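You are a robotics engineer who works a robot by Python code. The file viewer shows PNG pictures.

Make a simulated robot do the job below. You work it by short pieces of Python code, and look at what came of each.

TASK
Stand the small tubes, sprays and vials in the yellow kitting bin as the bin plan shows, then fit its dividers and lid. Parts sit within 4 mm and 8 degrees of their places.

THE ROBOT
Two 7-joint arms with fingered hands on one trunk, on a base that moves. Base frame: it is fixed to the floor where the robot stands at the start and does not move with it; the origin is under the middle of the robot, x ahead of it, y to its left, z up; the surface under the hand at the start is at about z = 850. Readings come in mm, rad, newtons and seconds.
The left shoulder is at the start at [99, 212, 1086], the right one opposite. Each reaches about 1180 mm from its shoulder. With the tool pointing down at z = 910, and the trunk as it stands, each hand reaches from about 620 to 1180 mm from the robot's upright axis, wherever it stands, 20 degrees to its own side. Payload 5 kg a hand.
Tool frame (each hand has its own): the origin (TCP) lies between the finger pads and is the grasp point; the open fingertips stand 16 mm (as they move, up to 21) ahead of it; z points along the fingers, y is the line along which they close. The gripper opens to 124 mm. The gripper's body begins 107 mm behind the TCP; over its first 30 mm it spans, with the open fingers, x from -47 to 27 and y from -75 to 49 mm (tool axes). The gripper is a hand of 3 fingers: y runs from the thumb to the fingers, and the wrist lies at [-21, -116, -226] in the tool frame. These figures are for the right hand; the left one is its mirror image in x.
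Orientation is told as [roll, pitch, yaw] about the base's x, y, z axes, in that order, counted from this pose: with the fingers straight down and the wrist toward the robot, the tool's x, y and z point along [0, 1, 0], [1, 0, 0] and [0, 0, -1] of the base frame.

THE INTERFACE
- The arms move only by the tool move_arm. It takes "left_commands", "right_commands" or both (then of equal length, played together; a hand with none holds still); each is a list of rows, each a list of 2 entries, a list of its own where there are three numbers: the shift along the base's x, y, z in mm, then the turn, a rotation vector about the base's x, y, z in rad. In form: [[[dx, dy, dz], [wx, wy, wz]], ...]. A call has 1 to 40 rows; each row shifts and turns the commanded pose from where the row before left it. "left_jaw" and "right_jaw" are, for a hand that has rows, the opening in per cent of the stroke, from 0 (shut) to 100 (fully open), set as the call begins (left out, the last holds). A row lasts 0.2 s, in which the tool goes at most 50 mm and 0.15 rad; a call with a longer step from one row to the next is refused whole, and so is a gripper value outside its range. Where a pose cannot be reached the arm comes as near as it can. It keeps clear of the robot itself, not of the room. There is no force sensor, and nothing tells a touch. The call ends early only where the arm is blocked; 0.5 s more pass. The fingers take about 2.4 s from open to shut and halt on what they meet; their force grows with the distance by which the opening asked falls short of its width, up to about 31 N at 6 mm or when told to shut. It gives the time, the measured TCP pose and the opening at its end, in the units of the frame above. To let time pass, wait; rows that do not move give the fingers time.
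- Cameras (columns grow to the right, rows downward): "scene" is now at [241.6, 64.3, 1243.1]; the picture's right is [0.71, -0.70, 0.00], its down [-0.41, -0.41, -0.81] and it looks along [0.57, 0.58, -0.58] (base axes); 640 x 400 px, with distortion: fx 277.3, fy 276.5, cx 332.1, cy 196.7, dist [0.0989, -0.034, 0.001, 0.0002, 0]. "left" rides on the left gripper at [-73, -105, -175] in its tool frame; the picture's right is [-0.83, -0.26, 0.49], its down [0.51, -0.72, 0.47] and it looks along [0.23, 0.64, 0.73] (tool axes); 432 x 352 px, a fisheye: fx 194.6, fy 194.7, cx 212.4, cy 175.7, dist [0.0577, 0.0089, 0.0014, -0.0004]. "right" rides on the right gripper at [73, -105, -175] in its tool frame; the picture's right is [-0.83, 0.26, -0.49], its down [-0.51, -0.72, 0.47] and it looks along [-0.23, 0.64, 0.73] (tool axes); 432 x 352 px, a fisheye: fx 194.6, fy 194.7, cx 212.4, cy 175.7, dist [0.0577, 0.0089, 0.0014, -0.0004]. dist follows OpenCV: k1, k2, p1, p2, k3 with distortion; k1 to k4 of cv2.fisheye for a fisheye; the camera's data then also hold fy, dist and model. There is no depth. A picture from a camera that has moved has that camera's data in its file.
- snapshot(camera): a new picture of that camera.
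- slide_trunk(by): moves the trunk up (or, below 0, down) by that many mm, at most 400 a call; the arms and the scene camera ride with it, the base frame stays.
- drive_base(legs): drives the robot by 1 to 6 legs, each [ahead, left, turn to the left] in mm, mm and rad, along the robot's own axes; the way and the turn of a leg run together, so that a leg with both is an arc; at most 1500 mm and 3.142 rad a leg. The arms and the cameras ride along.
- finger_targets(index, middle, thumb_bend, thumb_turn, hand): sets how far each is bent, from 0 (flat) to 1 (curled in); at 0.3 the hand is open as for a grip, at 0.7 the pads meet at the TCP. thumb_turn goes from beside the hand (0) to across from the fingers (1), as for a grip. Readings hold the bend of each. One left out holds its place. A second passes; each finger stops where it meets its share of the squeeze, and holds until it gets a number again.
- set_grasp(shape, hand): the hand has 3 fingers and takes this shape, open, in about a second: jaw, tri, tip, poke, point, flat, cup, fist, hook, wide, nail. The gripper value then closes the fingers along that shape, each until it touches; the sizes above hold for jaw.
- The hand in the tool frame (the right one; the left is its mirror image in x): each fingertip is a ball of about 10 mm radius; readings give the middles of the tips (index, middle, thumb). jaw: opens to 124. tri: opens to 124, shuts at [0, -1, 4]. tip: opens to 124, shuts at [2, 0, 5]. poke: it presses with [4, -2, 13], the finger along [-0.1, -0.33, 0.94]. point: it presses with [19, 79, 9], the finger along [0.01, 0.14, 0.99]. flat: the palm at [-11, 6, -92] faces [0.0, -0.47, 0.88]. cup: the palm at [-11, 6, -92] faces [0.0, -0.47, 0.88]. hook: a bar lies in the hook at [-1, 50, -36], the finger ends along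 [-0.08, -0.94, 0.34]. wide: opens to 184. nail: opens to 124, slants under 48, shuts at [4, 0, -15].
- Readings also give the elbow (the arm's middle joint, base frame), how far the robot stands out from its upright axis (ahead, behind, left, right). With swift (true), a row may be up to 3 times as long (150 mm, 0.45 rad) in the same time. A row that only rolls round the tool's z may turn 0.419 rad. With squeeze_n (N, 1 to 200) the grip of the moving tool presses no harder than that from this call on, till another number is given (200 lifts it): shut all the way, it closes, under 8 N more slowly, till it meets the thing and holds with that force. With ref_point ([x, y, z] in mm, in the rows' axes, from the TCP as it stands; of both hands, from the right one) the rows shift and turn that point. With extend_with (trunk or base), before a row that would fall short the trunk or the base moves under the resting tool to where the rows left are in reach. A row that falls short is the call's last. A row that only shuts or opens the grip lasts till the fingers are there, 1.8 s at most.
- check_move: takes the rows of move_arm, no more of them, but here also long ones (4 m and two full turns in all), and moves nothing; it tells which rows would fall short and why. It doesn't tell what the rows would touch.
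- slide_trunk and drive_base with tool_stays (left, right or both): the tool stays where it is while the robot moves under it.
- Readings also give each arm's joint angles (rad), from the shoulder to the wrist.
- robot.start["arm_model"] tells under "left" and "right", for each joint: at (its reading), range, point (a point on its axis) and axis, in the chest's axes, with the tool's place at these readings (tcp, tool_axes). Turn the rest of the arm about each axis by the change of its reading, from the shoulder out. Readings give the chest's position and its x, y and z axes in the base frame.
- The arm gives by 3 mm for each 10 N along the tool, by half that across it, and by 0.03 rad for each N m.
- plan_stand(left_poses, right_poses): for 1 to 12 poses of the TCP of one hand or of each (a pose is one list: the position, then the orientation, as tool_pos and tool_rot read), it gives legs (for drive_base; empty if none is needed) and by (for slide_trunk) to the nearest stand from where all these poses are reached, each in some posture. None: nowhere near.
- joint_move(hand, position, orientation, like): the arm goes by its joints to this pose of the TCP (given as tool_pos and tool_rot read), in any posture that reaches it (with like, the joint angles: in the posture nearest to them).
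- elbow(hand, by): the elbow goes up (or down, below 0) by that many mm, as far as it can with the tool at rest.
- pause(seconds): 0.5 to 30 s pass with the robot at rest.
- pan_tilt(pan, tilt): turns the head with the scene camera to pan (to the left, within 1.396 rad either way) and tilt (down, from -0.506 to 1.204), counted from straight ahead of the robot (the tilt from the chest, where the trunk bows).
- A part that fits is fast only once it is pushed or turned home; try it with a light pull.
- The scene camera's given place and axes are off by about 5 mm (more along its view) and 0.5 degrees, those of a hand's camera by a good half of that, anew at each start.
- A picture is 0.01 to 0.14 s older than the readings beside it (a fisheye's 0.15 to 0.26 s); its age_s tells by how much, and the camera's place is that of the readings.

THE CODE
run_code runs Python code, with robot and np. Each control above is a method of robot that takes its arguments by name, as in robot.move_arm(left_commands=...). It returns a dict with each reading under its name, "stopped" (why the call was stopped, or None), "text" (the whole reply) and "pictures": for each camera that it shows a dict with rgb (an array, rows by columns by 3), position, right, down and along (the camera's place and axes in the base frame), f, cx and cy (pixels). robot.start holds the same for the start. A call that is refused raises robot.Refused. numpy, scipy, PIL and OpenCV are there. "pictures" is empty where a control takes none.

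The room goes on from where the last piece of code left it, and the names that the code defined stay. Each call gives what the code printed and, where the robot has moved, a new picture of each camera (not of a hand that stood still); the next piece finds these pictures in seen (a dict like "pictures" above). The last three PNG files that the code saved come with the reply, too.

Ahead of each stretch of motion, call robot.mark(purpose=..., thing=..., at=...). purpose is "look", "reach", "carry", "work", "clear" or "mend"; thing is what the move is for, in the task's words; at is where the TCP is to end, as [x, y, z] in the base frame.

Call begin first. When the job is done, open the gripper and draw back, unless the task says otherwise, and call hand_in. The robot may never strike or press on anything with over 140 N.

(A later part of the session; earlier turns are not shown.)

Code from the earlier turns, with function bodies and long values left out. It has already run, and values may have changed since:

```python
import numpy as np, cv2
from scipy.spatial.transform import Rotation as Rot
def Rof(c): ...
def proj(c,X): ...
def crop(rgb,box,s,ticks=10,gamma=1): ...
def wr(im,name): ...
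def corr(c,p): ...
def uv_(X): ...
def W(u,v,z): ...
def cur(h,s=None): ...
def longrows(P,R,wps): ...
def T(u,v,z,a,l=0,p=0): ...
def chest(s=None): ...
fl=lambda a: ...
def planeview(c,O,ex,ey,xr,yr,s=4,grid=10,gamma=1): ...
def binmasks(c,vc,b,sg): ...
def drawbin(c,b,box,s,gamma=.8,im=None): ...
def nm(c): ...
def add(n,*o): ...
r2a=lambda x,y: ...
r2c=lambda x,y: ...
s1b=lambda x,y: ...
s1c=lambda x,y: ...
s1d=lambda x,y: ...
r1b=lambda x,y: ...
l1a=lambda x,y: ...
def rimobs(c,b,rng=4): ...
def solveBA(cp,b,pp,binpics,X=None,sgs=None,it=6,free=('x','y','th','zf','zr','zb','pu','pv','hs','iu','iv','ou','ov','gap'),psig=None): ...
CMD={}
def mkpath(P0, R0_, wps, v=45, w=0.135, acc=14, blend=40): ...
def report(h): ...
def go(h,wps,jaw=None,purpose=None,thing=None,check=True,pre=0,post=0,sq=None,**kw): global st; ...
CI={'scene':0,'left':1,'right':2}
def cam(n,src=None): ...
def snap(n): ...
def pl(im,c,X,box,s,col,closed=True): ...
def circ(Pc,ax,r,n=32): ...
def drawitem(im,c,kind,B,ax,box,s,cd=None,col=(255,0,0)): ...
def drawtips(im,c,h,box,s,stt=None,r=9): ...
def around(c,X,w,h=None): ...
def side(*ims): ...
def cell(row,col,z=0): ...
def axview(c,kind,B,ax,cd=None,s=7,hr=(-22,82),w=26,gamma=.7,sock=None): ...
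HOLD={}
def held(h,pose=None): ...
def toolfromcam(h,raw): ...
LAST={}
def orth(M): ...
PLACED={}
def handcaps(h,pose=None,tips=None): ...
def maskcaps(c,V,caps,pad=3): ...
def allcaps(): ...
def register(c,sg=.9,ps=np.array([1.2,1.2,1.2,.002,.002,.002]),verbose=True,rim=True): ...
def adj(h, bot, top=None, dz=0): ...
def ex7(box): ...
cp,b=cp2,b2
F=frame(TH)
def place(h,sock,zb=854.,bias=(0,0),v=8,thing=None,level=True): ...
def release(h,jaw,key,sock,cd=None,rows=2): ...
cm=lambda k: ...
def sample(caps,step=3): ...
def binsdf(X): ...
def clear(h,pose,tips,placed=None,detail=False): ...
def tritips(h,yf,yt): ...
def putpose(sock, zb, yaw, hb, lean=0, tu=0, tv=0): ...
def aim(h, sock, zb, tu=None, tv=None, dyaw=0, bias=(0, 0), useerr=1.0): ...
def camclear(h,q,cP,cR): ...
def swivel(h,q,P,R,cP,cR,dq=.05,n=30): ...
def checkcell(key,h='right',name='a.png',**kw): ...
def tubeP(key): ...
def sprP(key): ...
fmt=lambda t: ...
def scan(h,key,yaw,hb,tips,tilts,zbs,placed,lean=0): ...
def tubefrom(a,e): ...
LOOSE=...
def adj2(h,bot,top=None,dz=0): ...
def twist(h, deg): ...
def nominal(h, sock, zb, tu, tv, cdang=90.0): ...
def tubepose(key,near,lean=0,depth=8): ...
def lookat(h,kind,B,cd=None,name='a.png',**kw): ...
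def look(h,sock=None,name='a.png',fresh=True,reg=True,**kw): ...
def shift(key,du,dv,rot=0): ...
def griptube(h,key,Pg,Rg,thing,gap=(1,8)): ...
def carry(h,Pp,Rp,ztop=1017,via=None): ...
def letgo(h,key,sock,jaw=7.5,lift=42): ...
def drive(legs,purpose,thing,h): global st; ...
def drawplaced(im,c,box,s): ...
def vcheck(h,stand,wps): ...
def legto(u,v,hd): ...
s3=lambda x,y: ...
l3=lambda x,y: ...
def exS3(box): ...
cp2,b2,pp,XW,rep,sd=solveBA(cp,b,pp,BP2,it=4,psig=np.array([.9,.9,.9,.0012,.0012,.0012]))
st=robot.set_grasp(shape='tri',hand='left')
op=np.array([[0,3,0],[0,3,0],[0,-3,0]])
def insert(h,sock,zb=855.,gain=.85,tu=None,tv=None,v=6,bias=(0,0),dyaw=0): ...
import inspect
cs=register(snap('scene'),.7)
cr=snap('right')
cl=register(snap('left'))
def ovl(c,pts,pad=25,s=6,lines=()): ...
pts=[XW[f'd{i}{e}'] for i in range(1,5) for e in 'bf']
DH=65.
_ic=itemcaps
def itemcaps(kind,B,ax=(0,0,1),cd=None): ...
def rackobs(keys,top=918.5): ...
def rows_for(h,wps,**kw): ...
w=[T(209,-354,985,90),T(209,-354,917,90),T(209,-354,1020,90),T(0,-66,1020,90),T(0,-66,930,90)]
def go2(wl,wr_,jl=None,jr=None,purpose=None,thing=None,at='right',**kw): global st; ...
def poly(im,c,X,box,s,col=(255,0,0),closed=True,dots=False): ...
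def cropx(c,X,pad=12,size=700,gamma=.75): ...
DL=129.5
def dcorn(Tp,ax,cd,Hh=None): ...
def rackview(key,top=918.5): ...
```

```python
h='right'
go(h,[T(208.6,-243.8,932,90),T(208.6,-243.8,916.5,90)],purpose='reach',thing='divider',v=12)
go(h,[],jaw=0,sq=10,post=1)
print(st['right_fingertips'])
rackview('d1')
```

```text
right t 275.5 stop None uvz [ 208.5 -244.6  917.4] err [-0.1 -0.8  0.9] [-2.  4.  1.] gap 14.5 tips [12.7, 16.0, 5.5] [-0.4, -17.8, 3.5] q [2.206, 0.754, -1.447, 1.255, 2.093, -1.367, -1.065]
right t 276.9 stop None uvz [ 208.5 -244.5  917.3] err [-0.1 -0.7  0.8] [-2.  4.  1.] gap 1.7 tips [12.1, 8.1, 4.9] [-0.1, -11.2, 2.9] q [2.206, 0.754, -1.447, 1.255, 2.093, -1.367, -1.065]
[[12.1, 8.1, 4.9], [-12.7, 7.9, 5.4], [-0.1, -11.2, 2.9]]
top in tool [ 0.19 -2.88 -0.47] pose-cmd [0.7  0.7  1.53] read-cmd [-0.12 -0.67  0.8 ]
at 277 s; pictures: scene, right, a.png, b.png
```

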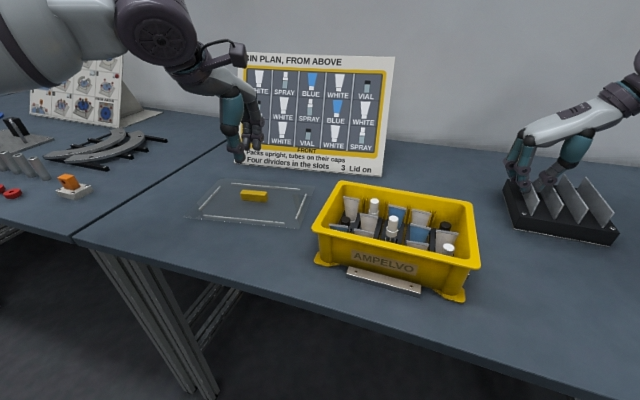

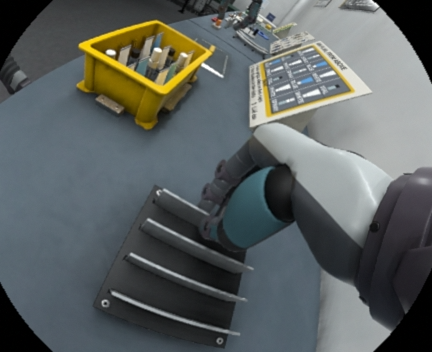

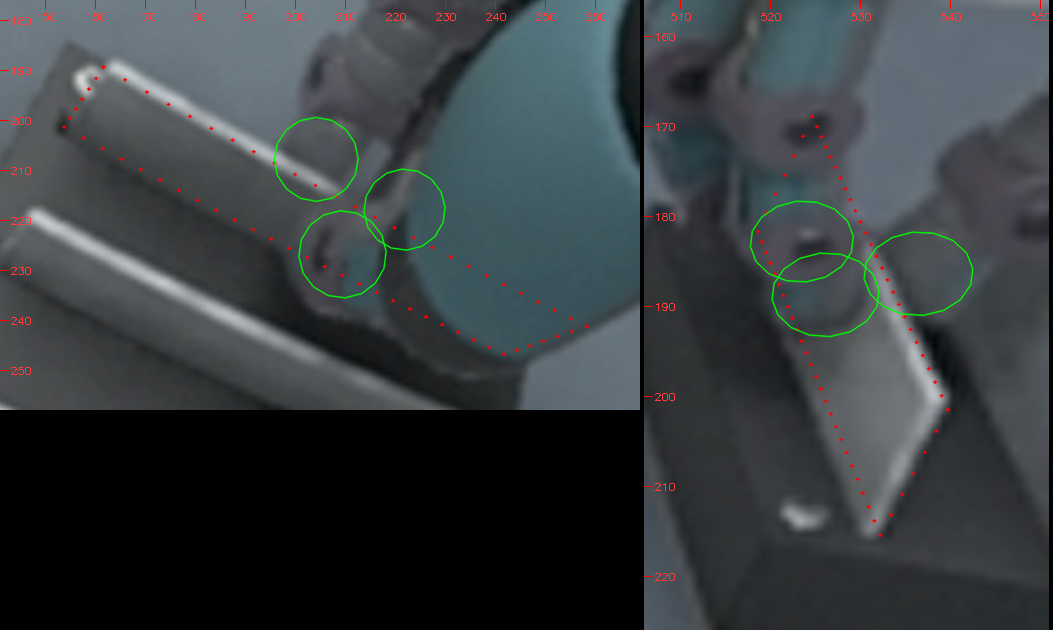

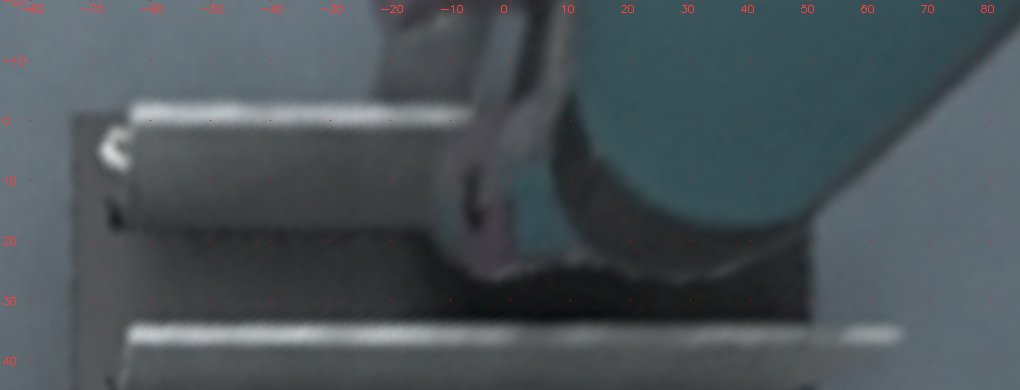

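```python
HOLD['right']=dict(kind='div',B=np.array([-0.5,-1.8,-0.6+DH]),ax=np.array([0,0,-1.]),cd=np.array([-1.,0,0]),thing='divider')
SV=66
go(h,[T(208.6,-243.8,962,90)+(12,),T(208.6,-243.8,1025,90)+(25,),T(0,SV+1.8,1028,90),T(0,SV+1.8,1002,90)+(14,)],purpose='carry',thing='divider',blend=30)
def dlook(sv,fresh=True,left=False,size=760):
    h='right'
    if fresh:
        raw=LAST['raw']=robot.snapshot(camera=h)['pictures'][h]; cs=snap('scene'); c=corr(raw,cp[CI[h]])
        P_,R_=toolfromcam(h,raw); c2=register(c); cs=register(cs,.7); dR=Rof(c2).T@Rof(c); P_=c2['position']+dR@(P_-c['position']); R_=dR@R_
        LAST.update(c=c2,sc=cs,pose=(P_,R_))
    c,cs=LAST['c'],LAST['sc']; B,ax,cd=held(h,LAST['pose']); Tp=B+ax*DH; X=dcorn(Tp,ax,cd); ims=[]
    for cc in(c,cs):
        im,box,s=cropx(cc,np.vstack([X,W(-66,sv,900),W(66,sv,868)]),size=size); poly(im,cc,X,box,s,dots=True)
        for sg in(-1,1): poly(im,cc,[W(sg*67,sv,907),W(sg*60.5,sv,907),W(sg*60.5,sv,868)],box,s,(0,255,255),closed=False)
        ims.append(im)
    wr(ims[0],'a.png'); wr(ims[1],'b.png')
    print('corners (front top, back top, back bottom, front bottom)'); print(np.array([uv_(x) for x in X]).round(1))
    print('pose-cmd',F@(LAST['pose'][0]-CMD[h][0]),(F@Rot.from_matrix(LAST['pose'][1]@CMD[h][1].T).as_rotvec()*1000).round(0),'read-cmd',F@(cur(h)[0]-CMD[h][0]),'cams',uv_(c['position']),uv_(cs['position']))
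dlook(SV)
```

```text
right t 282.2 stop None uvz [   0.6   67.3 1002.1] err [ 0.6 -0.5  0.1] [-2.  4.  1.] gap 1.0 tips [12.1, 8.1, 4.9] [-0.1, -11.2, 2.9] q [2.395, 0.545, -1.513, 1.815, 1.946, -1.061, -0.288]
  reg [0.04 0.46 0.66] [ 0.4  0.1 -0.4] [(7414, 0.21), (10, 0.21)]
  reg [-0.38  0.47 -0.77] [-1.  -0.4  0.3] [(694, 0.17), (26, 0.29)]
corners (front top, back top, back bottom, front bottom)
[[ -64.2   66.2 1001.6]
 [  65.3   66.3 1001.1]
 [  65.    66.3  936.1]
 [ -64.5   66.2  936.6]]
pose-cmd [ 0.04  0.24 -1.22] [-0.  4.  1.] read-cmd [ 0.56 -0.53  0.1 ] cams [ -72.76  -36.74 1176.87] [-390.78  -15.14 1235.76]
at 282 s; pictures: scene, right, a.png, b.png
```

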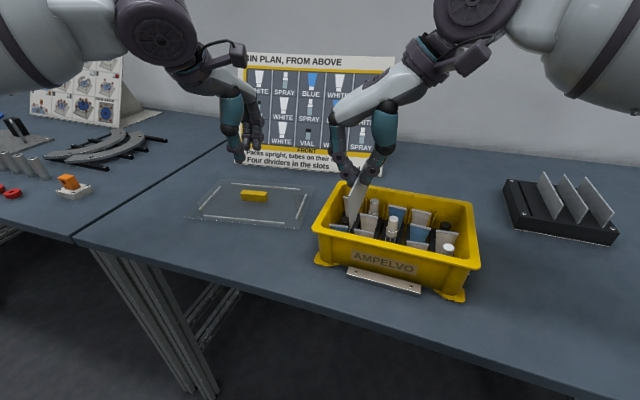

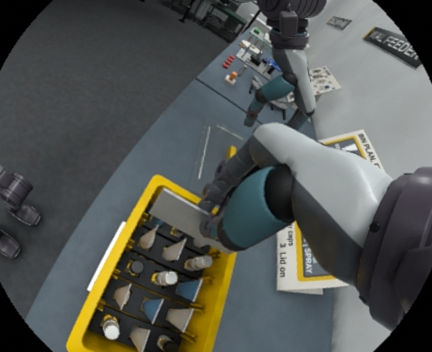

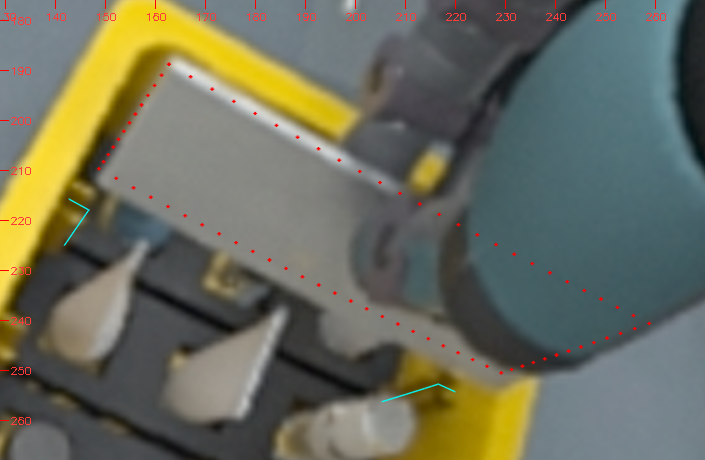

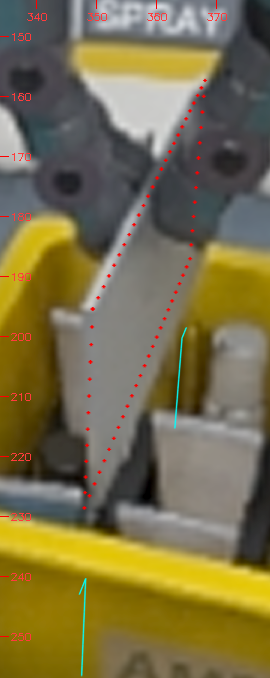

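```python
c,cs=LAST['c'],LAST['sc']
wr(side(crop(c['rgb'],(140,180,175,222),16,ticks=5,gamma=.8),crop(c['rgb'],(210,232,245,266),16,ticks=5,gamma=.8)),'a.png')
wr(side(crop(cs['rgb'],(338,188,366,238),16,ticks=5,gamma=.8),crop(cs['rgb'],(352,150,380,200),16,ticks=5,gamma=.8)),'b.png')
```

```text
at 282 s; pictures: a.png, b.png
```

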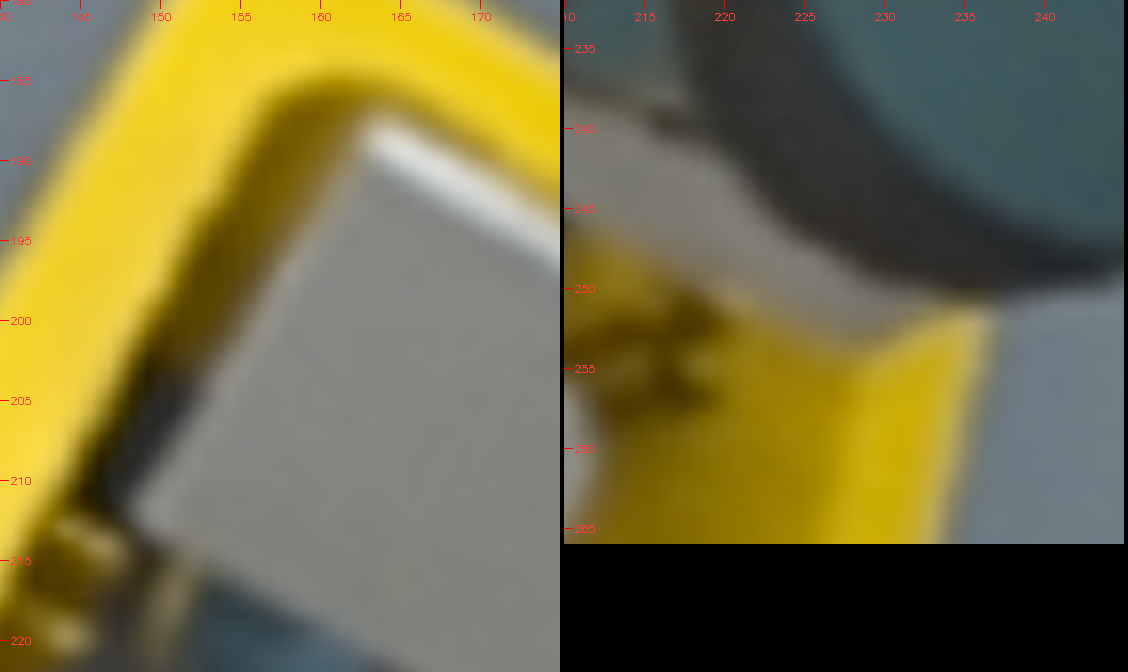

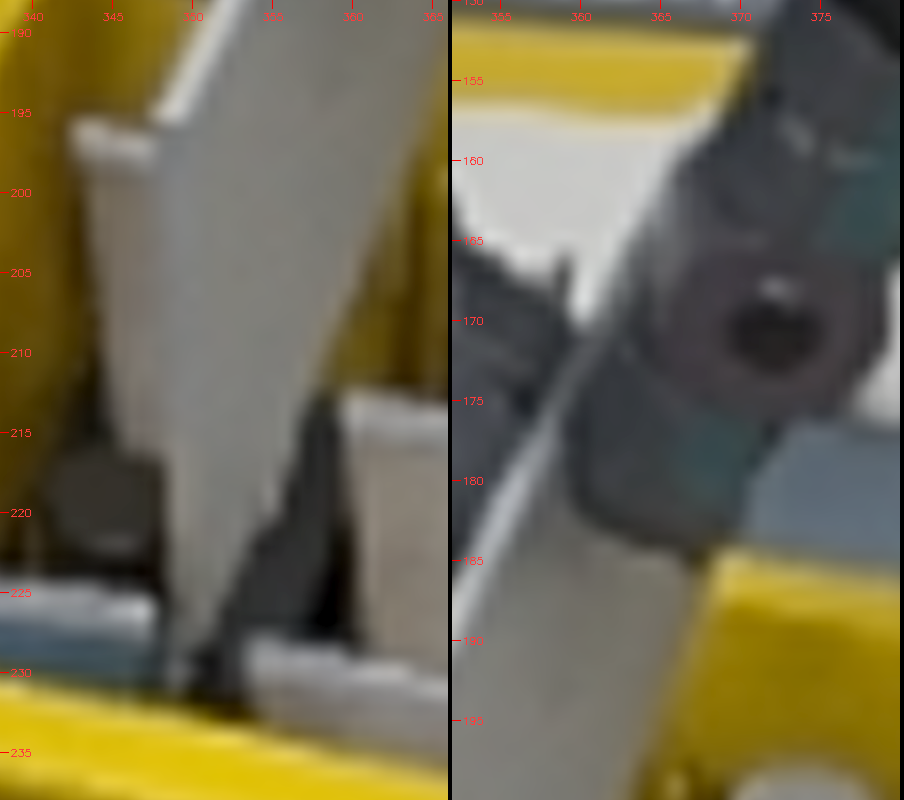

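```python
t_=np.zeros((50,50,3),np.uint8); t_[25,25]=255; im=crop(t_,(10,10,40,40),10,ticks=1000); g=im[50:,50:,2].astype(float); yy,xx=np.mgrid[50:300,50:300]; print((g*xx).sum()/g.sum())
OFFP=((g*xx).sum()/g.sum()-150)/10
def poly(im,c,X,box,s,col=(255,0,0),closed=True,dots=False):
    X=np.array(X,float)
    if closed: X=np.vstack([X,X[:1]])
    n=[max(2,int(np.linalg.norm(e-a)/(5 if dots else 4))) for a,e in zip(X[:-1],X[1:])]
    Y=np.vstack([np.linspace(a,e,k,endpoint=False) for a,e,k in zip(X[:-1],X[1:],n)]+[X[-1:]])
    q=((proj(c,Y)-box[:2]+OFFP)*s*16).astype(np.int32)
    if dots:
        for p in q: cv2.circle(im,tuple(int(x) for x in p),18,col,-1,cv2.LINE_AA,4)
    else: cv2.polylines(im,[q],False,col,1,cv2.LINE_AA,4)
from scipy.ndimage import map_coordinates
from scipy.optimize import least_squares
DT=3.
def dpts(Tp,ax,cd,Q,L=None,Hh=None):
    # Q rows: (s along length -1..1, side -1..1 (+ = left), depth 0..1)
    n=np.cross(ax,cd); Q=np.array(Q,float); return Tp+Q[:,:1]*cd*(L or DL)/2+Q[:,1:2]*n*DT/2-Q[:,2:]*ax*(Hh or DH)
def edgeobs(c,Tp,ax,cd,edges,rng=3.5,caps=None):
    img=c['rgb'].astype(float); out=[]
    for name,a,e,n,mode in edges:
        for t in np.linspace(0,1,n):
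            q=np.array(a,float)*(1-t)+np.array(e,float)*t; X=dpts(Tp,ax,cd,[q,q+(np.array(e)-np.array(a))*.01])
            if caps is not None:
                v=X[0]-c['position']; dist=np.linalg.norm(v); V=(v/dist)[None,None]
                if maskcaps(c,V,[k for k in caps if min(np.linalg.norm(k[0]-c['position']),np.linalg.norm(k[1]-c['position']))<dist+2],pad=2)[0,0]: continue
            p=proj(c,X); tg=p[1]-p[0]; tg/=np.linalg.norm(tg); nn=np.array([-tg[1],tg[0]])
            s=np.arange(-rng-1,rng+1.01,.25); S=p[0]+s[:,None,None]*nn+np.arange(-1.5,1.6,.75)[None,:,None]*tg
            pr=np.stack([map_coordinates(img[...,k],[S[...,1],S[...,0]],order=1).mean(1) for k in range(3)],-1)
            if mode=='line':
                y=pr.mean(1); sc=y[4:-4]-(y[:-8]+y[8:])/2
            else:
                y=pr@np.array([.3,.5,.2]); sc=np.abs(y[6:-2]-y[2:-6])+.5*np.abs((pr[:,2]-pr[:,0])[6:-2]-(pr[:,2]-pr[:,0])[2:-6])
            i=np.argmax(sc); ss=s[4:-4]
            if sc[i]<8 or i in(0,len(sc)-1): continue
            w=np.maximum(sc-.6*sc[i],0)*(abs(ss-ss[i])<1.2); out.append((name,q,p[0]+nn*(w@ss)/w.sum(),nn))
    return out
def dfit(free=False,verbose=True,rng=3.5,sd=(2,2,1.5,.05,.03,.02)):
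    global DH,DL
    h='right'; P_,R_=LAST['pose']; B,ax0,cd0=held(h,LAST['pose']); T0=B+ax0*DH; caps=handcaps(h,LAST['pose'])
    def pose(p):
        Rr=Rot.from_rotvec(F.T@p[3:6]).as_matrix(); return T0+F.T@p[:3],Rr@ax0,Rr@cd0
    p=np.zeros(8); sd=np.r_[sd,(5,5) if free else (1e-3,1e-3)]
    for it,rg in enumerate((rng,2.)):
        Tp,ax,cd=pose(p); O=[]
        for c in(LAST['c'],LAST['sc']):
            sdn=np.sign((c['position']-Tp)@np.cross(ax,cd))
            E=[('top',(-.93,0,0),(.93,0,0),24,'line'),('bot',(-.9,sdn,1),(.93,sdn,1),24,'edge'),('back',(1,sdn,.1),(1,sdn,.92),8,'edge'),('front',(-1,-sdn,.1),(-1,-sdn,.92),10,'edge')]
            E=[e for e in E if (('h' if c is LAST['c'] else 's')+e[0]) not in SKIP]
            O+=[(c,o) for o in edgeobs(c,Tp,ax,cd,E,rg,caps)]
        def res(p):
            Tp,ax,cd=pose(p); r=[]
            for c in(LAST['c'],LAST['sc']):
                o=[x for cc,x in O if cc is c]
                if o: r+=list(((proj(c,dpts(Tp,ax,cd,[x[1] for x in o],DL+p[6],DH+p[7]))-np.array([x[2] for x in o]))*np.array([x[3] for x in o])).sum(1)/.4)
            return np.array(r)
        def res2(p):
            r=res(p); return np.r_[np.sign(r)*np.sqrt(np.log1p(r*r))*.6,p/sd]
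        if it==0: p=least_squares(lambda p:np.r_[res(p)*.3,p/sd],p,x_scale=sd,loss='soft_l1').x
        p=least_squares(res2,p,x_scale=sd).x
    r=res(p)*.4; Tp,ax,cd=pose(p); DL+=p[6]*free; DH+=p[7]*free
    HOLD[h].update(B=R_.T@(Tp-ax*DH-P_),ax=R_.T@ax,cd=R_.T@cd); LAST['O']=O
    if verbose:
        print('d',p[:3],np.degrees(p[3:6]),p[6:],'top in tool',R_.T@(Tp-P_))
        for nm in('top','bot','back','front'):
            for c,l in((LAST['c'],'h'),(LAST['sc'],'s')):
                m=[i for i,(cc,o) in enumerate(O) if cc is c and o[0]==nm]; print(' ',l,nm,r[m].round(1))
SKIP=set()
import copy
H0=copy.deepcopy(HOLD['right']); dfit(free=True); print(DH,DL); dlook(SV,fresh=False)
```

```text
150.0
d [0.08 0.01 0.55] [-3.75 -0.93 -0.67] [-0.65 -0.17] top in tool [-0.58 -1.79 -1.16]
  h top [ 0.2  0.2  0.   0.2  0.   0.2  0.1 -0.  -0.2 -0.1]
  s top [-0.3 -0.3 -0.2 -0.2 -0.2 -0.3 -0.2 -0.1 -0.2 -0.3  1.3  1.5  1.4  1.2  1.3  1.2  1.   1.   0.6 -0.1]
  h bot [ 0.4  0.4  0.5  0.5  0.2  0.1  0.3  0.1  0.1  0.2  0.  -0.  -0.2 -0.1]
  s bot [-0.1 -0.1 -0.2 -0.9 -0.9 -0.5 -0.3 -0.1 -0.1 -0.1 -0.2 -0.1 -0.  -0.  -0.7 -0.4 -0.2 -0.1 -0.2 -0.3 -0.1  0.   0.1  0.1]
  h back []
  s back [-0.1]
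  h front [-0.1 -0.1 -0.1 -0.1 -0.   0.   0.   0.2  0.3  0.2]
  s front [-0.3 -0.   0.1 -0.2 -0.  -0.1 -0.2 -1.4]
64.82755736752496 128.84699070064582
corners (front top, back top, back bottom, front bottom)
[[ -63.8   66.9 1001.1]
 [  65.    65.5 1002.7]
 [  65.8   61.3  938.1]
 [ -63.    62.7  936.4]]
pose-cmd [ 0.04  0.24 -1.22] [-0.  4.  1.] read-cmd [ 0.56 -0.53  0.1 ] cams [ -72.76  -36.74 1176.87] [-390.78  -15.14 1235.76]
at 282 s; pictures: a.png, b.png
```

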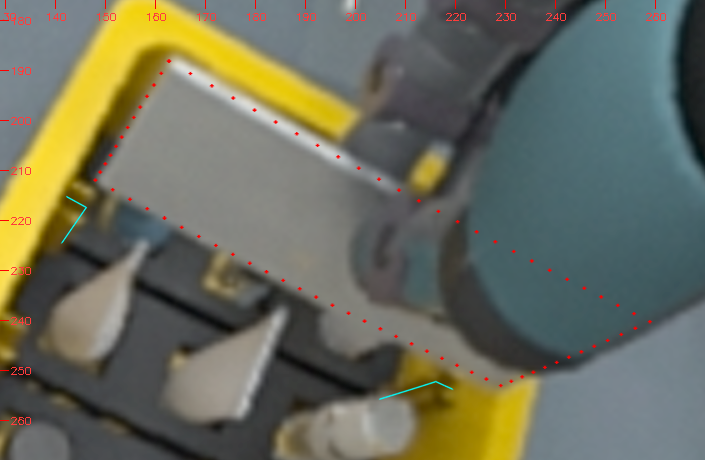

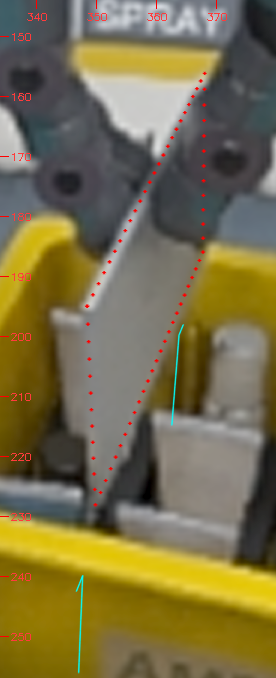

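```python
DH=65.; DL=129.
def daim(sv,zb,bias=(0,0),gain=1.):
    h='right'; P_,R_=LAST['pose']; B,ax,cd=held(h,LAST['pose']); P0,R0_=CMD[h]
    cd=cd-ax*(ax@cd); cd/=np.linalg.norm(cd)
    dR=np.c_[F[0],F[1],[0,0,1.]]@np.c_[cd,np.cross(ax,cd),ax].T
    dR=Rot.from_rotvec(Rot.from_matrix(dR).as_rotvec()*gain).as_matrix()
    return W(bias[0],sv+bias[1],zb)+dR@(P_-B)+(P0-P_),dR@R0_
p1=daim(SV,930); p2=daim(SV,912)
print(uv_(p1[0]),uv_(p2[0]))
go('right',[p1,p2+(7,)],purpose='carry',thing='divider',v=8,blend=3)
dlook(SV); dfit(); dlook(SV,fresh=False)
```

```text
[ -0.66  67.62 995.03] [ -0.66  67.62 977.03]
right t 284.6 stop None uvz [  0.8  68.4 977.4] err [1.5 0.8 0.4] [0. 3. 3.] gap 1.0 tips [12.1, 8.1, 4.9] [-0.1, -11.2, 2.9] q [2.327, 0.572, -1.494, 1.836, 1.937, -1.004, -0.328]
  reg [-1.74  1.37  0.62] [-0.  -1.4  0.1] [(8164, 0.31), (18, 2.25)]
  reg [-0.29  0.41 -0.79] [-0.8 -0.3  0.2] [(690, 0.16), (22, 0.31)]
corners (front top, back top, back bottom, front bottom)
[[-65.8  65.9 977.6]
 [ 63.2  66.1 977.8]
 [ 63.3  66.2 912.8]
 [-65.7  65.9 912.6]]
pose-cmd [-1.23  0.24 -0.51] [1. 3. 3.] read-cmd [1.5  0.82 0.37] cams [ -71.28  -49.41 1145.97] [-390.58  -15.06 1235.72]
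d [-3.4   1.43 -1.43] [-0.16 -0.21  0.62] [0. 0.] top in tool [ 2.78 -0.41  0.25]
  h top [-0.1  0.1 -0.1 -0.  -0.2 -0.2 -0.2 -0.4 -0.3 -0.5 -0.6]
  s top [1.1 0.8 0.7 0.6 0.5 0.5 0.5 0.4 0.4 0.4 0.2 1.5 0.5 0.6]
  h bot [ 0.3  0.   0.   0.  -0.4 -0.  -0.  -0.   0.2 -0.2 -0.1 -0.4 -0.5 -0.7 -0.7]
  s bot [ 0.7  0.7  0.6  0.5  0.5  0.4  0.   0.1  0.3  0.3 -1.7 -1.7  0.2  0.3  0.3  0.3 -1.5 -0.7 -0.3]
  h back []
  s back [-0.1  0.3]
  h front [-0.2 -0.3 -0.2  0.  -0.2 -0.2 -0.1  0.1  0.1  0.1]
  s front [-0.9  0.3  0.3  0.3  0.4  0.3 -0.   0.4]
corners (front top, back top, back bottom, front bottom)
[[-69.2  66.6 976. ]
 [ 59.8  68.3 976.6]
 [ 60.2  68.2 911.6]
 [-68.8  66.5 911. ]]
pose-cmd [-1.23  0.24 -0.51] [1. 3. 3.] read-cmd [1.5  0.82 0.37] cams [ -71.28  -49.41 1145.97] [-390.58  -15.06 1235.72]
at 285 s; pictures: scene, right, a.png, b.png
```

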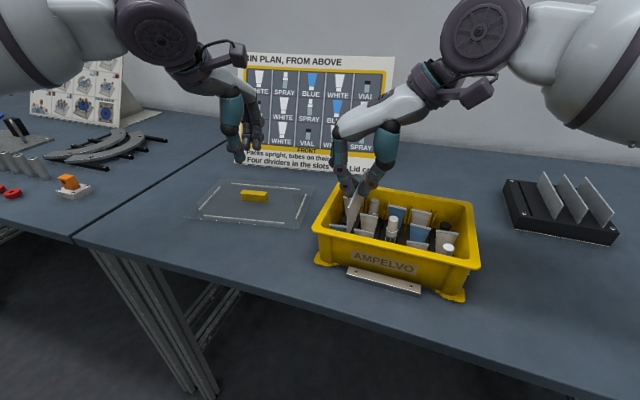

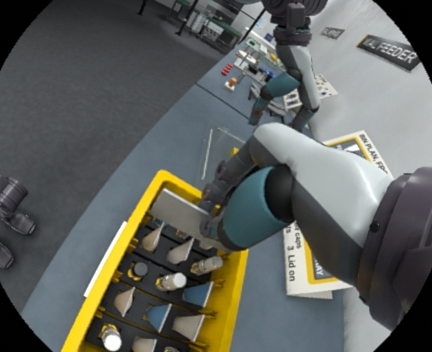

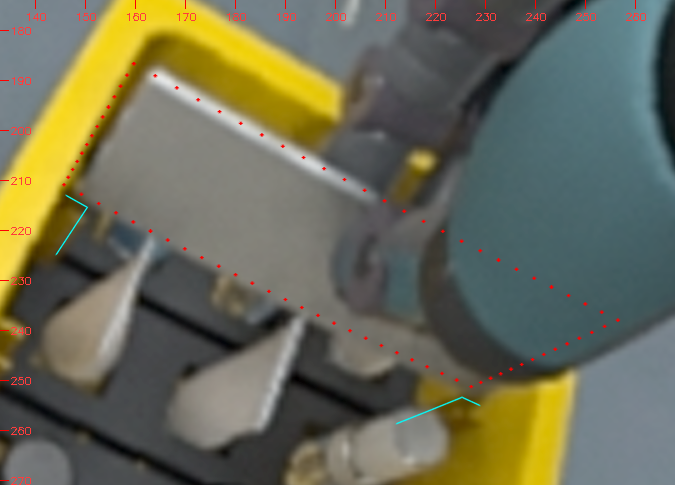

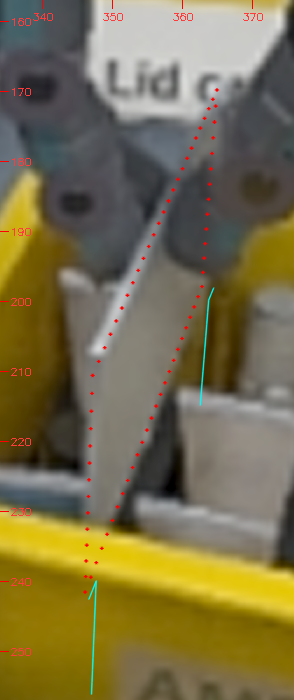

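```python
P_,R_=LAST['pose']; B,ax,cd=held('right',LAST['pose']); Tp=B+ax*DH
Rr=Rot.from_rotvec(-F.T@np.radians([-0.16,-0.21,0.62])).as_matrix(); Tp=Tp-F.T@np.array([-3.4,1.43,-1.43]); ax=Rr@ax; cd=Rr@cd
HOLD['right'].update(B=R_.T@(Tp-ax*DH-P_),ax=R_.T@ax,cd=R_.T@cd); H1=copy.deepcopy(HOLD['right'])
c=LAST['c']; 
im,box,s=cropx(c,[W(su*82,sv*126,931) for su in(-1,1) for sv in(-1,1)],size=1100)
for hu,hv in((b['iu'],b['iv']),(b['ou'],b['ov'])): poly(im,c,[W(-hu,-hv,931),W(hu,-hv,931),W(hu,hv,931),W(-hu,hv,931)],box,s,dots=True)
for sv in(-66,-22,22,66): poly(im,c,[W(-62,sv,867.7),W(62,sv,867.7)],box,s,(0,255,0),closed=False,dots=True)
poly(im,c,dcorn(Tp,ax,cd),box,s,(0,0,255),dots=True)
wr(im,'a.png')
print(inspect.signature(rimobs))
```

```text
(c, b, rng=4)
at 285 s; pictures: a.png
```

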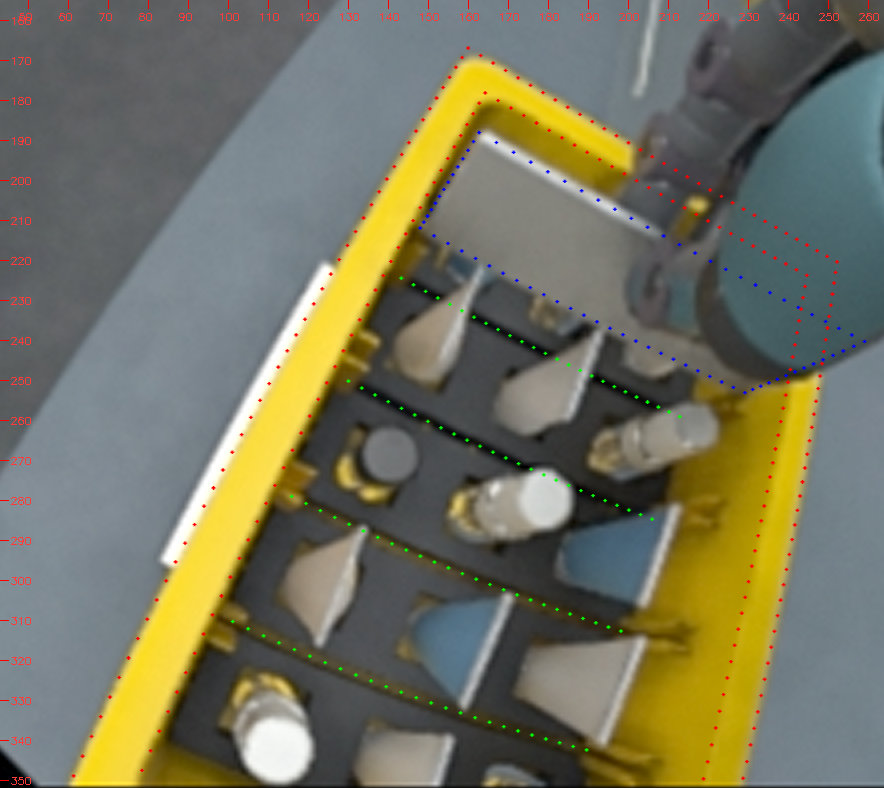

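```python
tips=np.array(st['right_fingertips'])
for zb in (866,868,870,872,874):
    p=daim(SV,zb); pa=(p[0]-(CMD['right'][0]-LAST['pose'][0]),p[1]); print(zb,uv_(pa[0]),clear('right',pa,tips,detail=True),clear('right',pa,tips+op,detail=True))
SKIP={'hfront'}; dfit(rng=2,sd=(.3,1,.5,.02,.01,.01)); dlook(SV,fresh=False)
```

```text
866 [ -0.62  67.86 929.81] (np.float64(11.6), np.float64(-4.0)) (np.float64(10.0), np.float64(-3.5))
868 [ -0.62  67.86 931.81] (np.float64(12.4), np.float64(-2.1)) (np.float64(10.8), np.float64(-1.6))
870 [ -0.62  67.86 933.81] (np.float64(13.3), np.float64(-0.1)) (np.float64(11.6), np.float64(0.3))
872 [ -0.62  67.86 935.81] (np.float64(14.2), np.float64(1.9)) (np.float64(12.4), np.float64(2.2))
874 [ -0.62  67.86 937.81] (np.float64(15.1), np.float64(3.9)) (np.float64(13.3), np.float64(4.2))
d [-0.02  1.26 -0.46] [-0.28 -0.42  0.32] [0. 0.] top in tool [-0.58 -0.55 -0.78]
  h top [-0.3 -0.5 -0.6 -0.5 -0.7 -0.6 -0.7 -0.7 -0.8 -0.9]
  s top [0.6 0.5 0.4 0.4 0.4 0.3 0.3 0.3 0.3 0.2 0.2 0.1 1.5 0.6 0.7 0.6]
  h bot [-0.1 -0.3 -0.2  0.2 -0.2 -0.2 -0.1 -0.1 -0.3 -0.3 -0.7 -0.2 -0.7 -0.7]
  s bot [-1.5  0.7  0.7  0.6  0.5  0.5  0.4  0.1  0.1  0.4  0.4 -1.7 -1.6  0.3  0.4  0.4  0.4 -1.3 -0.5 -0.1  0.1]
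  h back []
  s back [-0.1 -0.5 -0.1]
  h front []
  s front [-0.8 -0.1 -0.2 -0.2  1.2 -0.2 -0.9  0.4]
corners (front top, back top, back bottom, front bottom)
[[-65.8  66.8 976.7]
 [ 63.2  67.8 977.8]
 [ 63.8  67.5 912.8]
 [-65.2  66.5 911.7]]
pose-cmd [-1.23  0.24 -0.51] [1. 3. 3.] read-cmd [1.5  0.82 0.37] cams [ -71.28  -49.41 1145.97] [-390.58  -15.06 1235.72]
at 285 s; pictures: a.png, b.png
```

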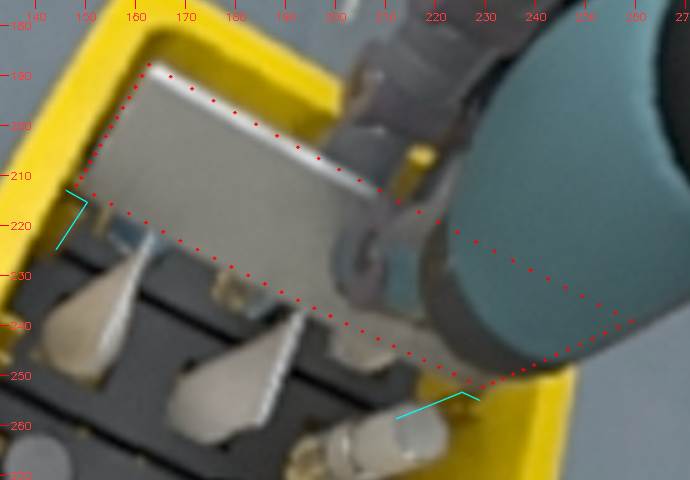

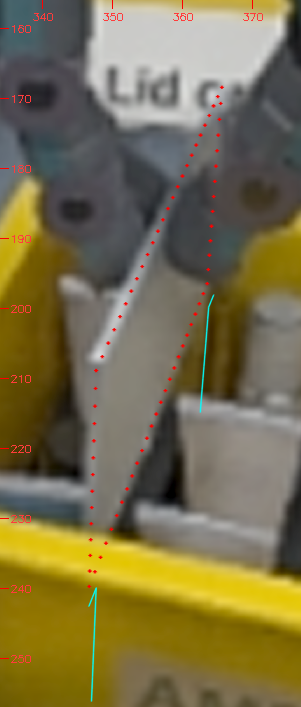

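```python
p1=daim(SV,910,bias=(0,.2),gain=.6); p2=daim(SV,893,bias=(0,.2),gain=.6)
go('right',[p1,p2],purpose='carry',thing='divider',v=6,blend=2)
HOLD['right']=copy.deepcopy(H1)
dlook(SV)
```

```text
right t 285.8 stop None uvz [  1.3  66.6 959.2] err [ 0.9 -0.   1.4] [-1. -2. -0.] gap 1.0 tips [12.1, 8.1, 4.9] [-0.1, -11.2, 2.9] q [2.309, 0.578, -1.513, 1.845, 1.913, -0.979, -0.325]
  reg [-0.75  0.66  1.19] [ 0.5 -0.4  0.2] [(8544, 0.19), (17, 1.96)]
  reg [-0.31  0.41 -0.61] [-0.7 -0.3  0.3] [(664, 0.13), (20, 0.28)]
corners (front top, back top, back bottom, front bottom)
[[-63.7  66.6 959.6]
 [ 65.3  65.9 959.7]
 [ 65.4  66.  894.7]
 [-63.6  66.8 894.6]]
pose-cmd [-0.17  1.44  0.71] [ 0. -2. -0.] read-cmd [ 0.89 -0.04  1.42] cams [ -70.02  -48.82 1127.85] [-390.7   -15.13 1236.22]
at 286 s; pictures: scene, right, a.png, b.png
```

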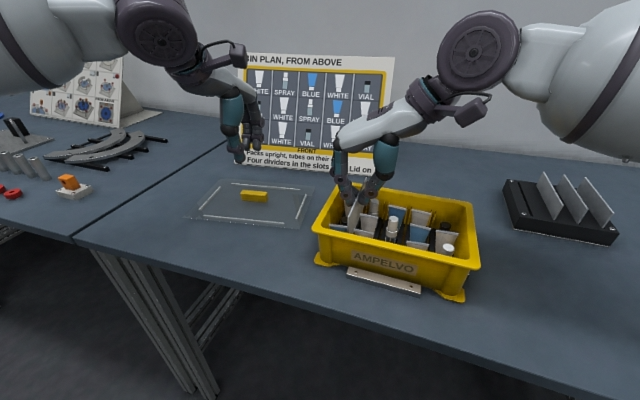

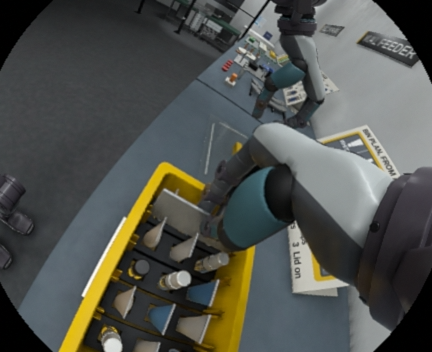

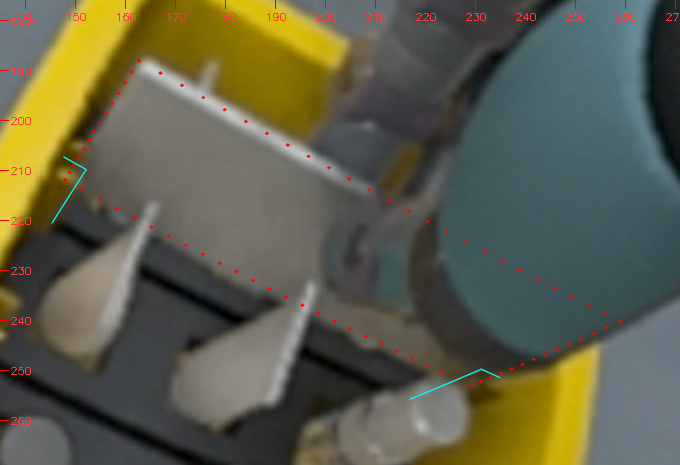

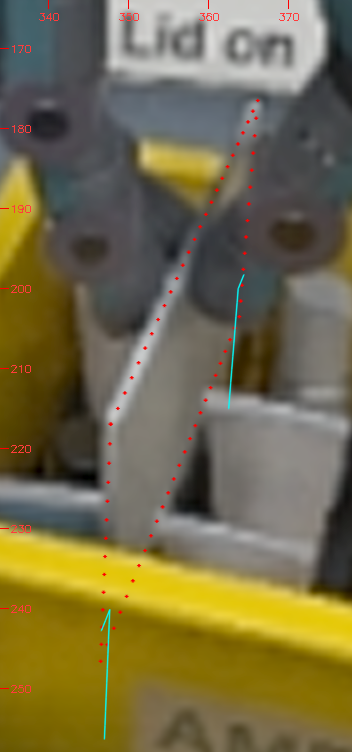

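```python
P0,R0_=CMD['right']
go('right',[(P0+[0,0,-22.5]+F[0]*-.5,R0_)],purpose='carry',thing='divider',v=8)
dlook(SV)
```

```text
right t 287.1 stop None uvz [  0.7  68.  937.7] err [0.8 1.3 2.4] [-1. -2. -0.] gap 1.0 tips [12.1, 8.1, 4.9] [-0.1, -11.2, 2.9] q [2.281, 0.581, -1.532, 1.854, 1.887, -0.953, -0.33]
  reg [-0.11  0.89  0.84] [ 0.5 -0.1 -0.4] [(8970, 0.19), (17, 2.02)]
  reg [-0.34  0.54 -0.78] [-1.  -0.3  0.3] [(650, 0.12), (17, 0.3)]
corners (front top, back top, back bottom, front bottom)
[[-64.1  66.5 937.5]
 [ 64.9  65.7 937.7]
 [ 65.1  65.8 872.7]
 [-63.9  66.6 872.5]]
pose-cmd [-0.06  1.31  1.13] [-1. -3. -1.] read-cmd [0.79 1.31 2.42] cams [ -70.62  -48.79 1105.79] [-391.64  -15.14 1238.  ]
at 287 s; pictures: scene, right, a.png, b.png
```

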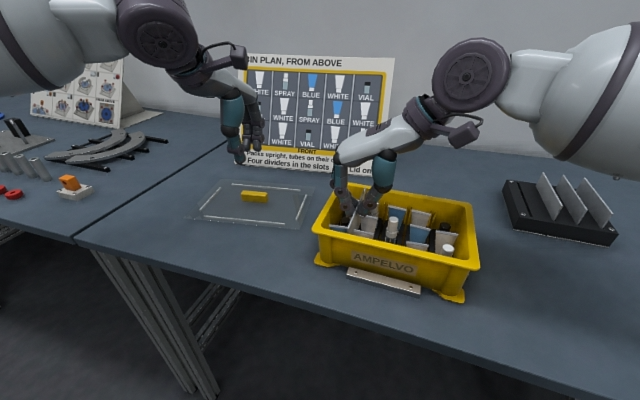

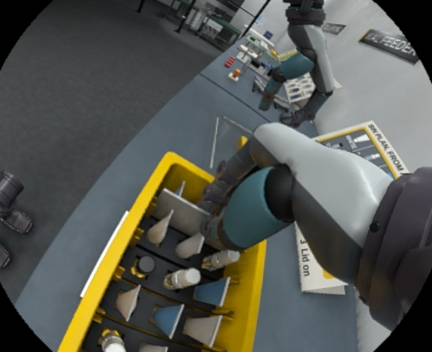

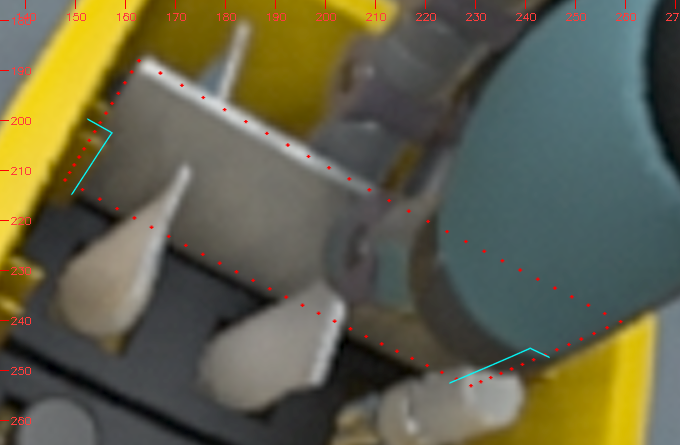

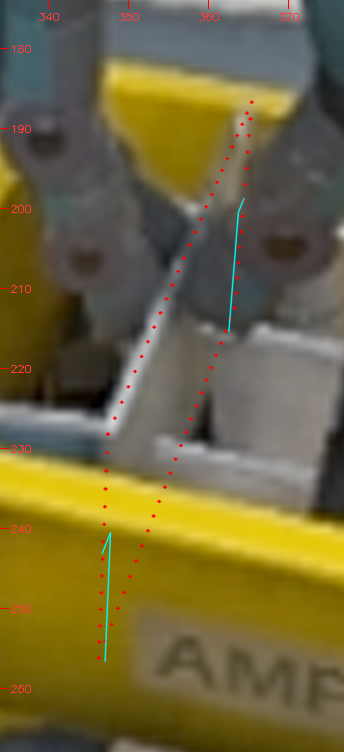

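```python
go('right',[],jaw=7,purpose='clear',thing='divider',post=2)
HOLD['right']=None
def dcheck(svs,top=918.5,size=760,extra=()):
    c=register(snap('right'),verbose=False); cs=register(snap('scene'),.7,verbose=False); LAST.update(c=c,sc=cs); az=np.array([0,0,1.])
    for cc,nm in((c,'a.png'),(cs,'b.png')):
        X=[dcorn(W(0,sv,top),az,F[0],top-867.7) for sv in svs]
        im,box,s=cropx(cc,np.vstack(X),size=size)
        for x in X: poly(im,cc,x,box,s,dots=True)
        wr(im,nm)
PLACED['d1']=('div',W(0,SV,853.5),(0,0,1),F[0])
dcheck([SV])
```

```text
right t 288.6 stop None uvz [  0.7  68.1 937.5] err [0.8 1.4 2.2] [-1. -2. -0.] gap 11.1 tips [11.8, 12.0, 4.6] [1.0, -15.3, 1.5] q [2.281, 0.581, -1.532, 1.854, 1.887, -0.953, -0.33]
at 289 s; pictures: scene, right, a.png, b.png
```

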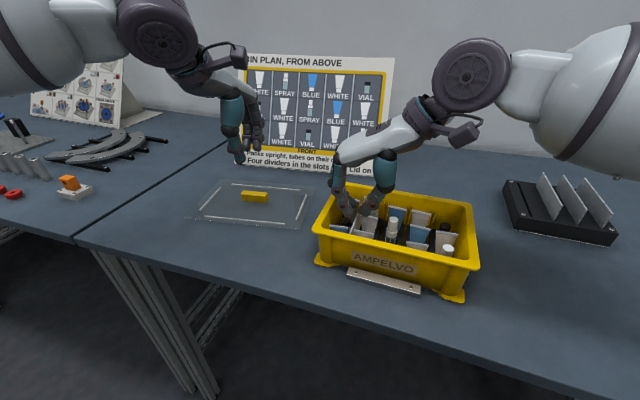

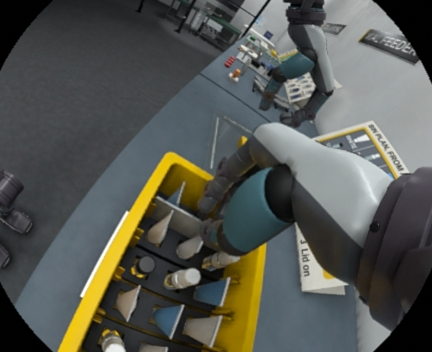

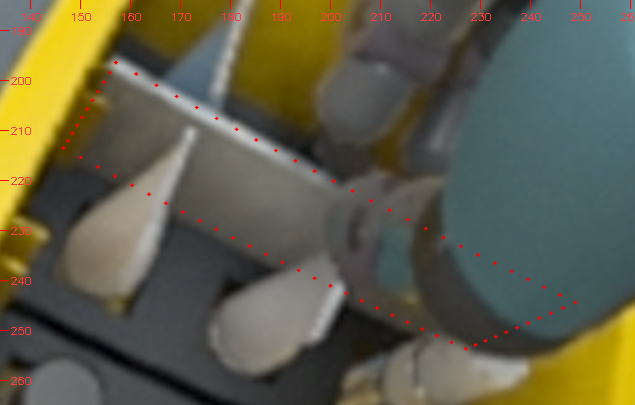

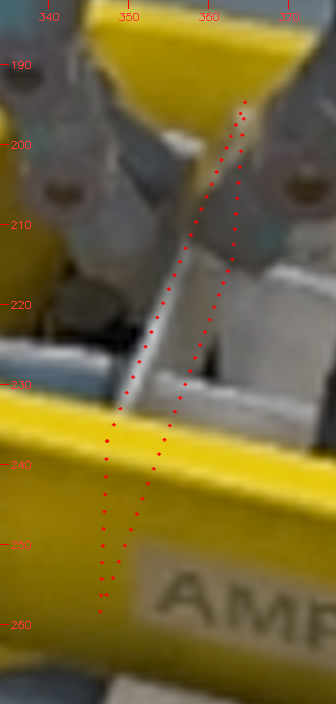

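```python
def todiv(key):
    P0,R0_=CMD['right']; u,v,_=uv_(LOOSE[key][1])
    go('right',[(P0+[0,0,22],R0_,10),(P0+[0,0,60],R0_,25),T(u-20,v+25,995,90),T(u-.5,v+1.8,970,90),T(u-.5,v+1.8,936,90)+(16,)],purpose='reach',thing='divider',jaw=11,blend=25)
    rackview(key)
P0,R0_=CMD['right']
todiv('d2')
```

```text
right t 292.5 stop None uvz [ 209.9 -279.3  937.6] err [0.9 0.6 1.6] [1. 0. 2.] gap 14.2 tips [11.7, 15.8, 5.4] [-0.4, -18.1, 4.1] q [2.215, 0.784, -1.429, 1.222, 2.105, -1.419, -1.107]
top in tool [ 0.1  -2.51 19.19] pose-cmd [0.61 0.67 1.69] read-cmd [0.88 0.59 1.6 ]
at 293 s; pictures: scene, right, a.png, b.png
```

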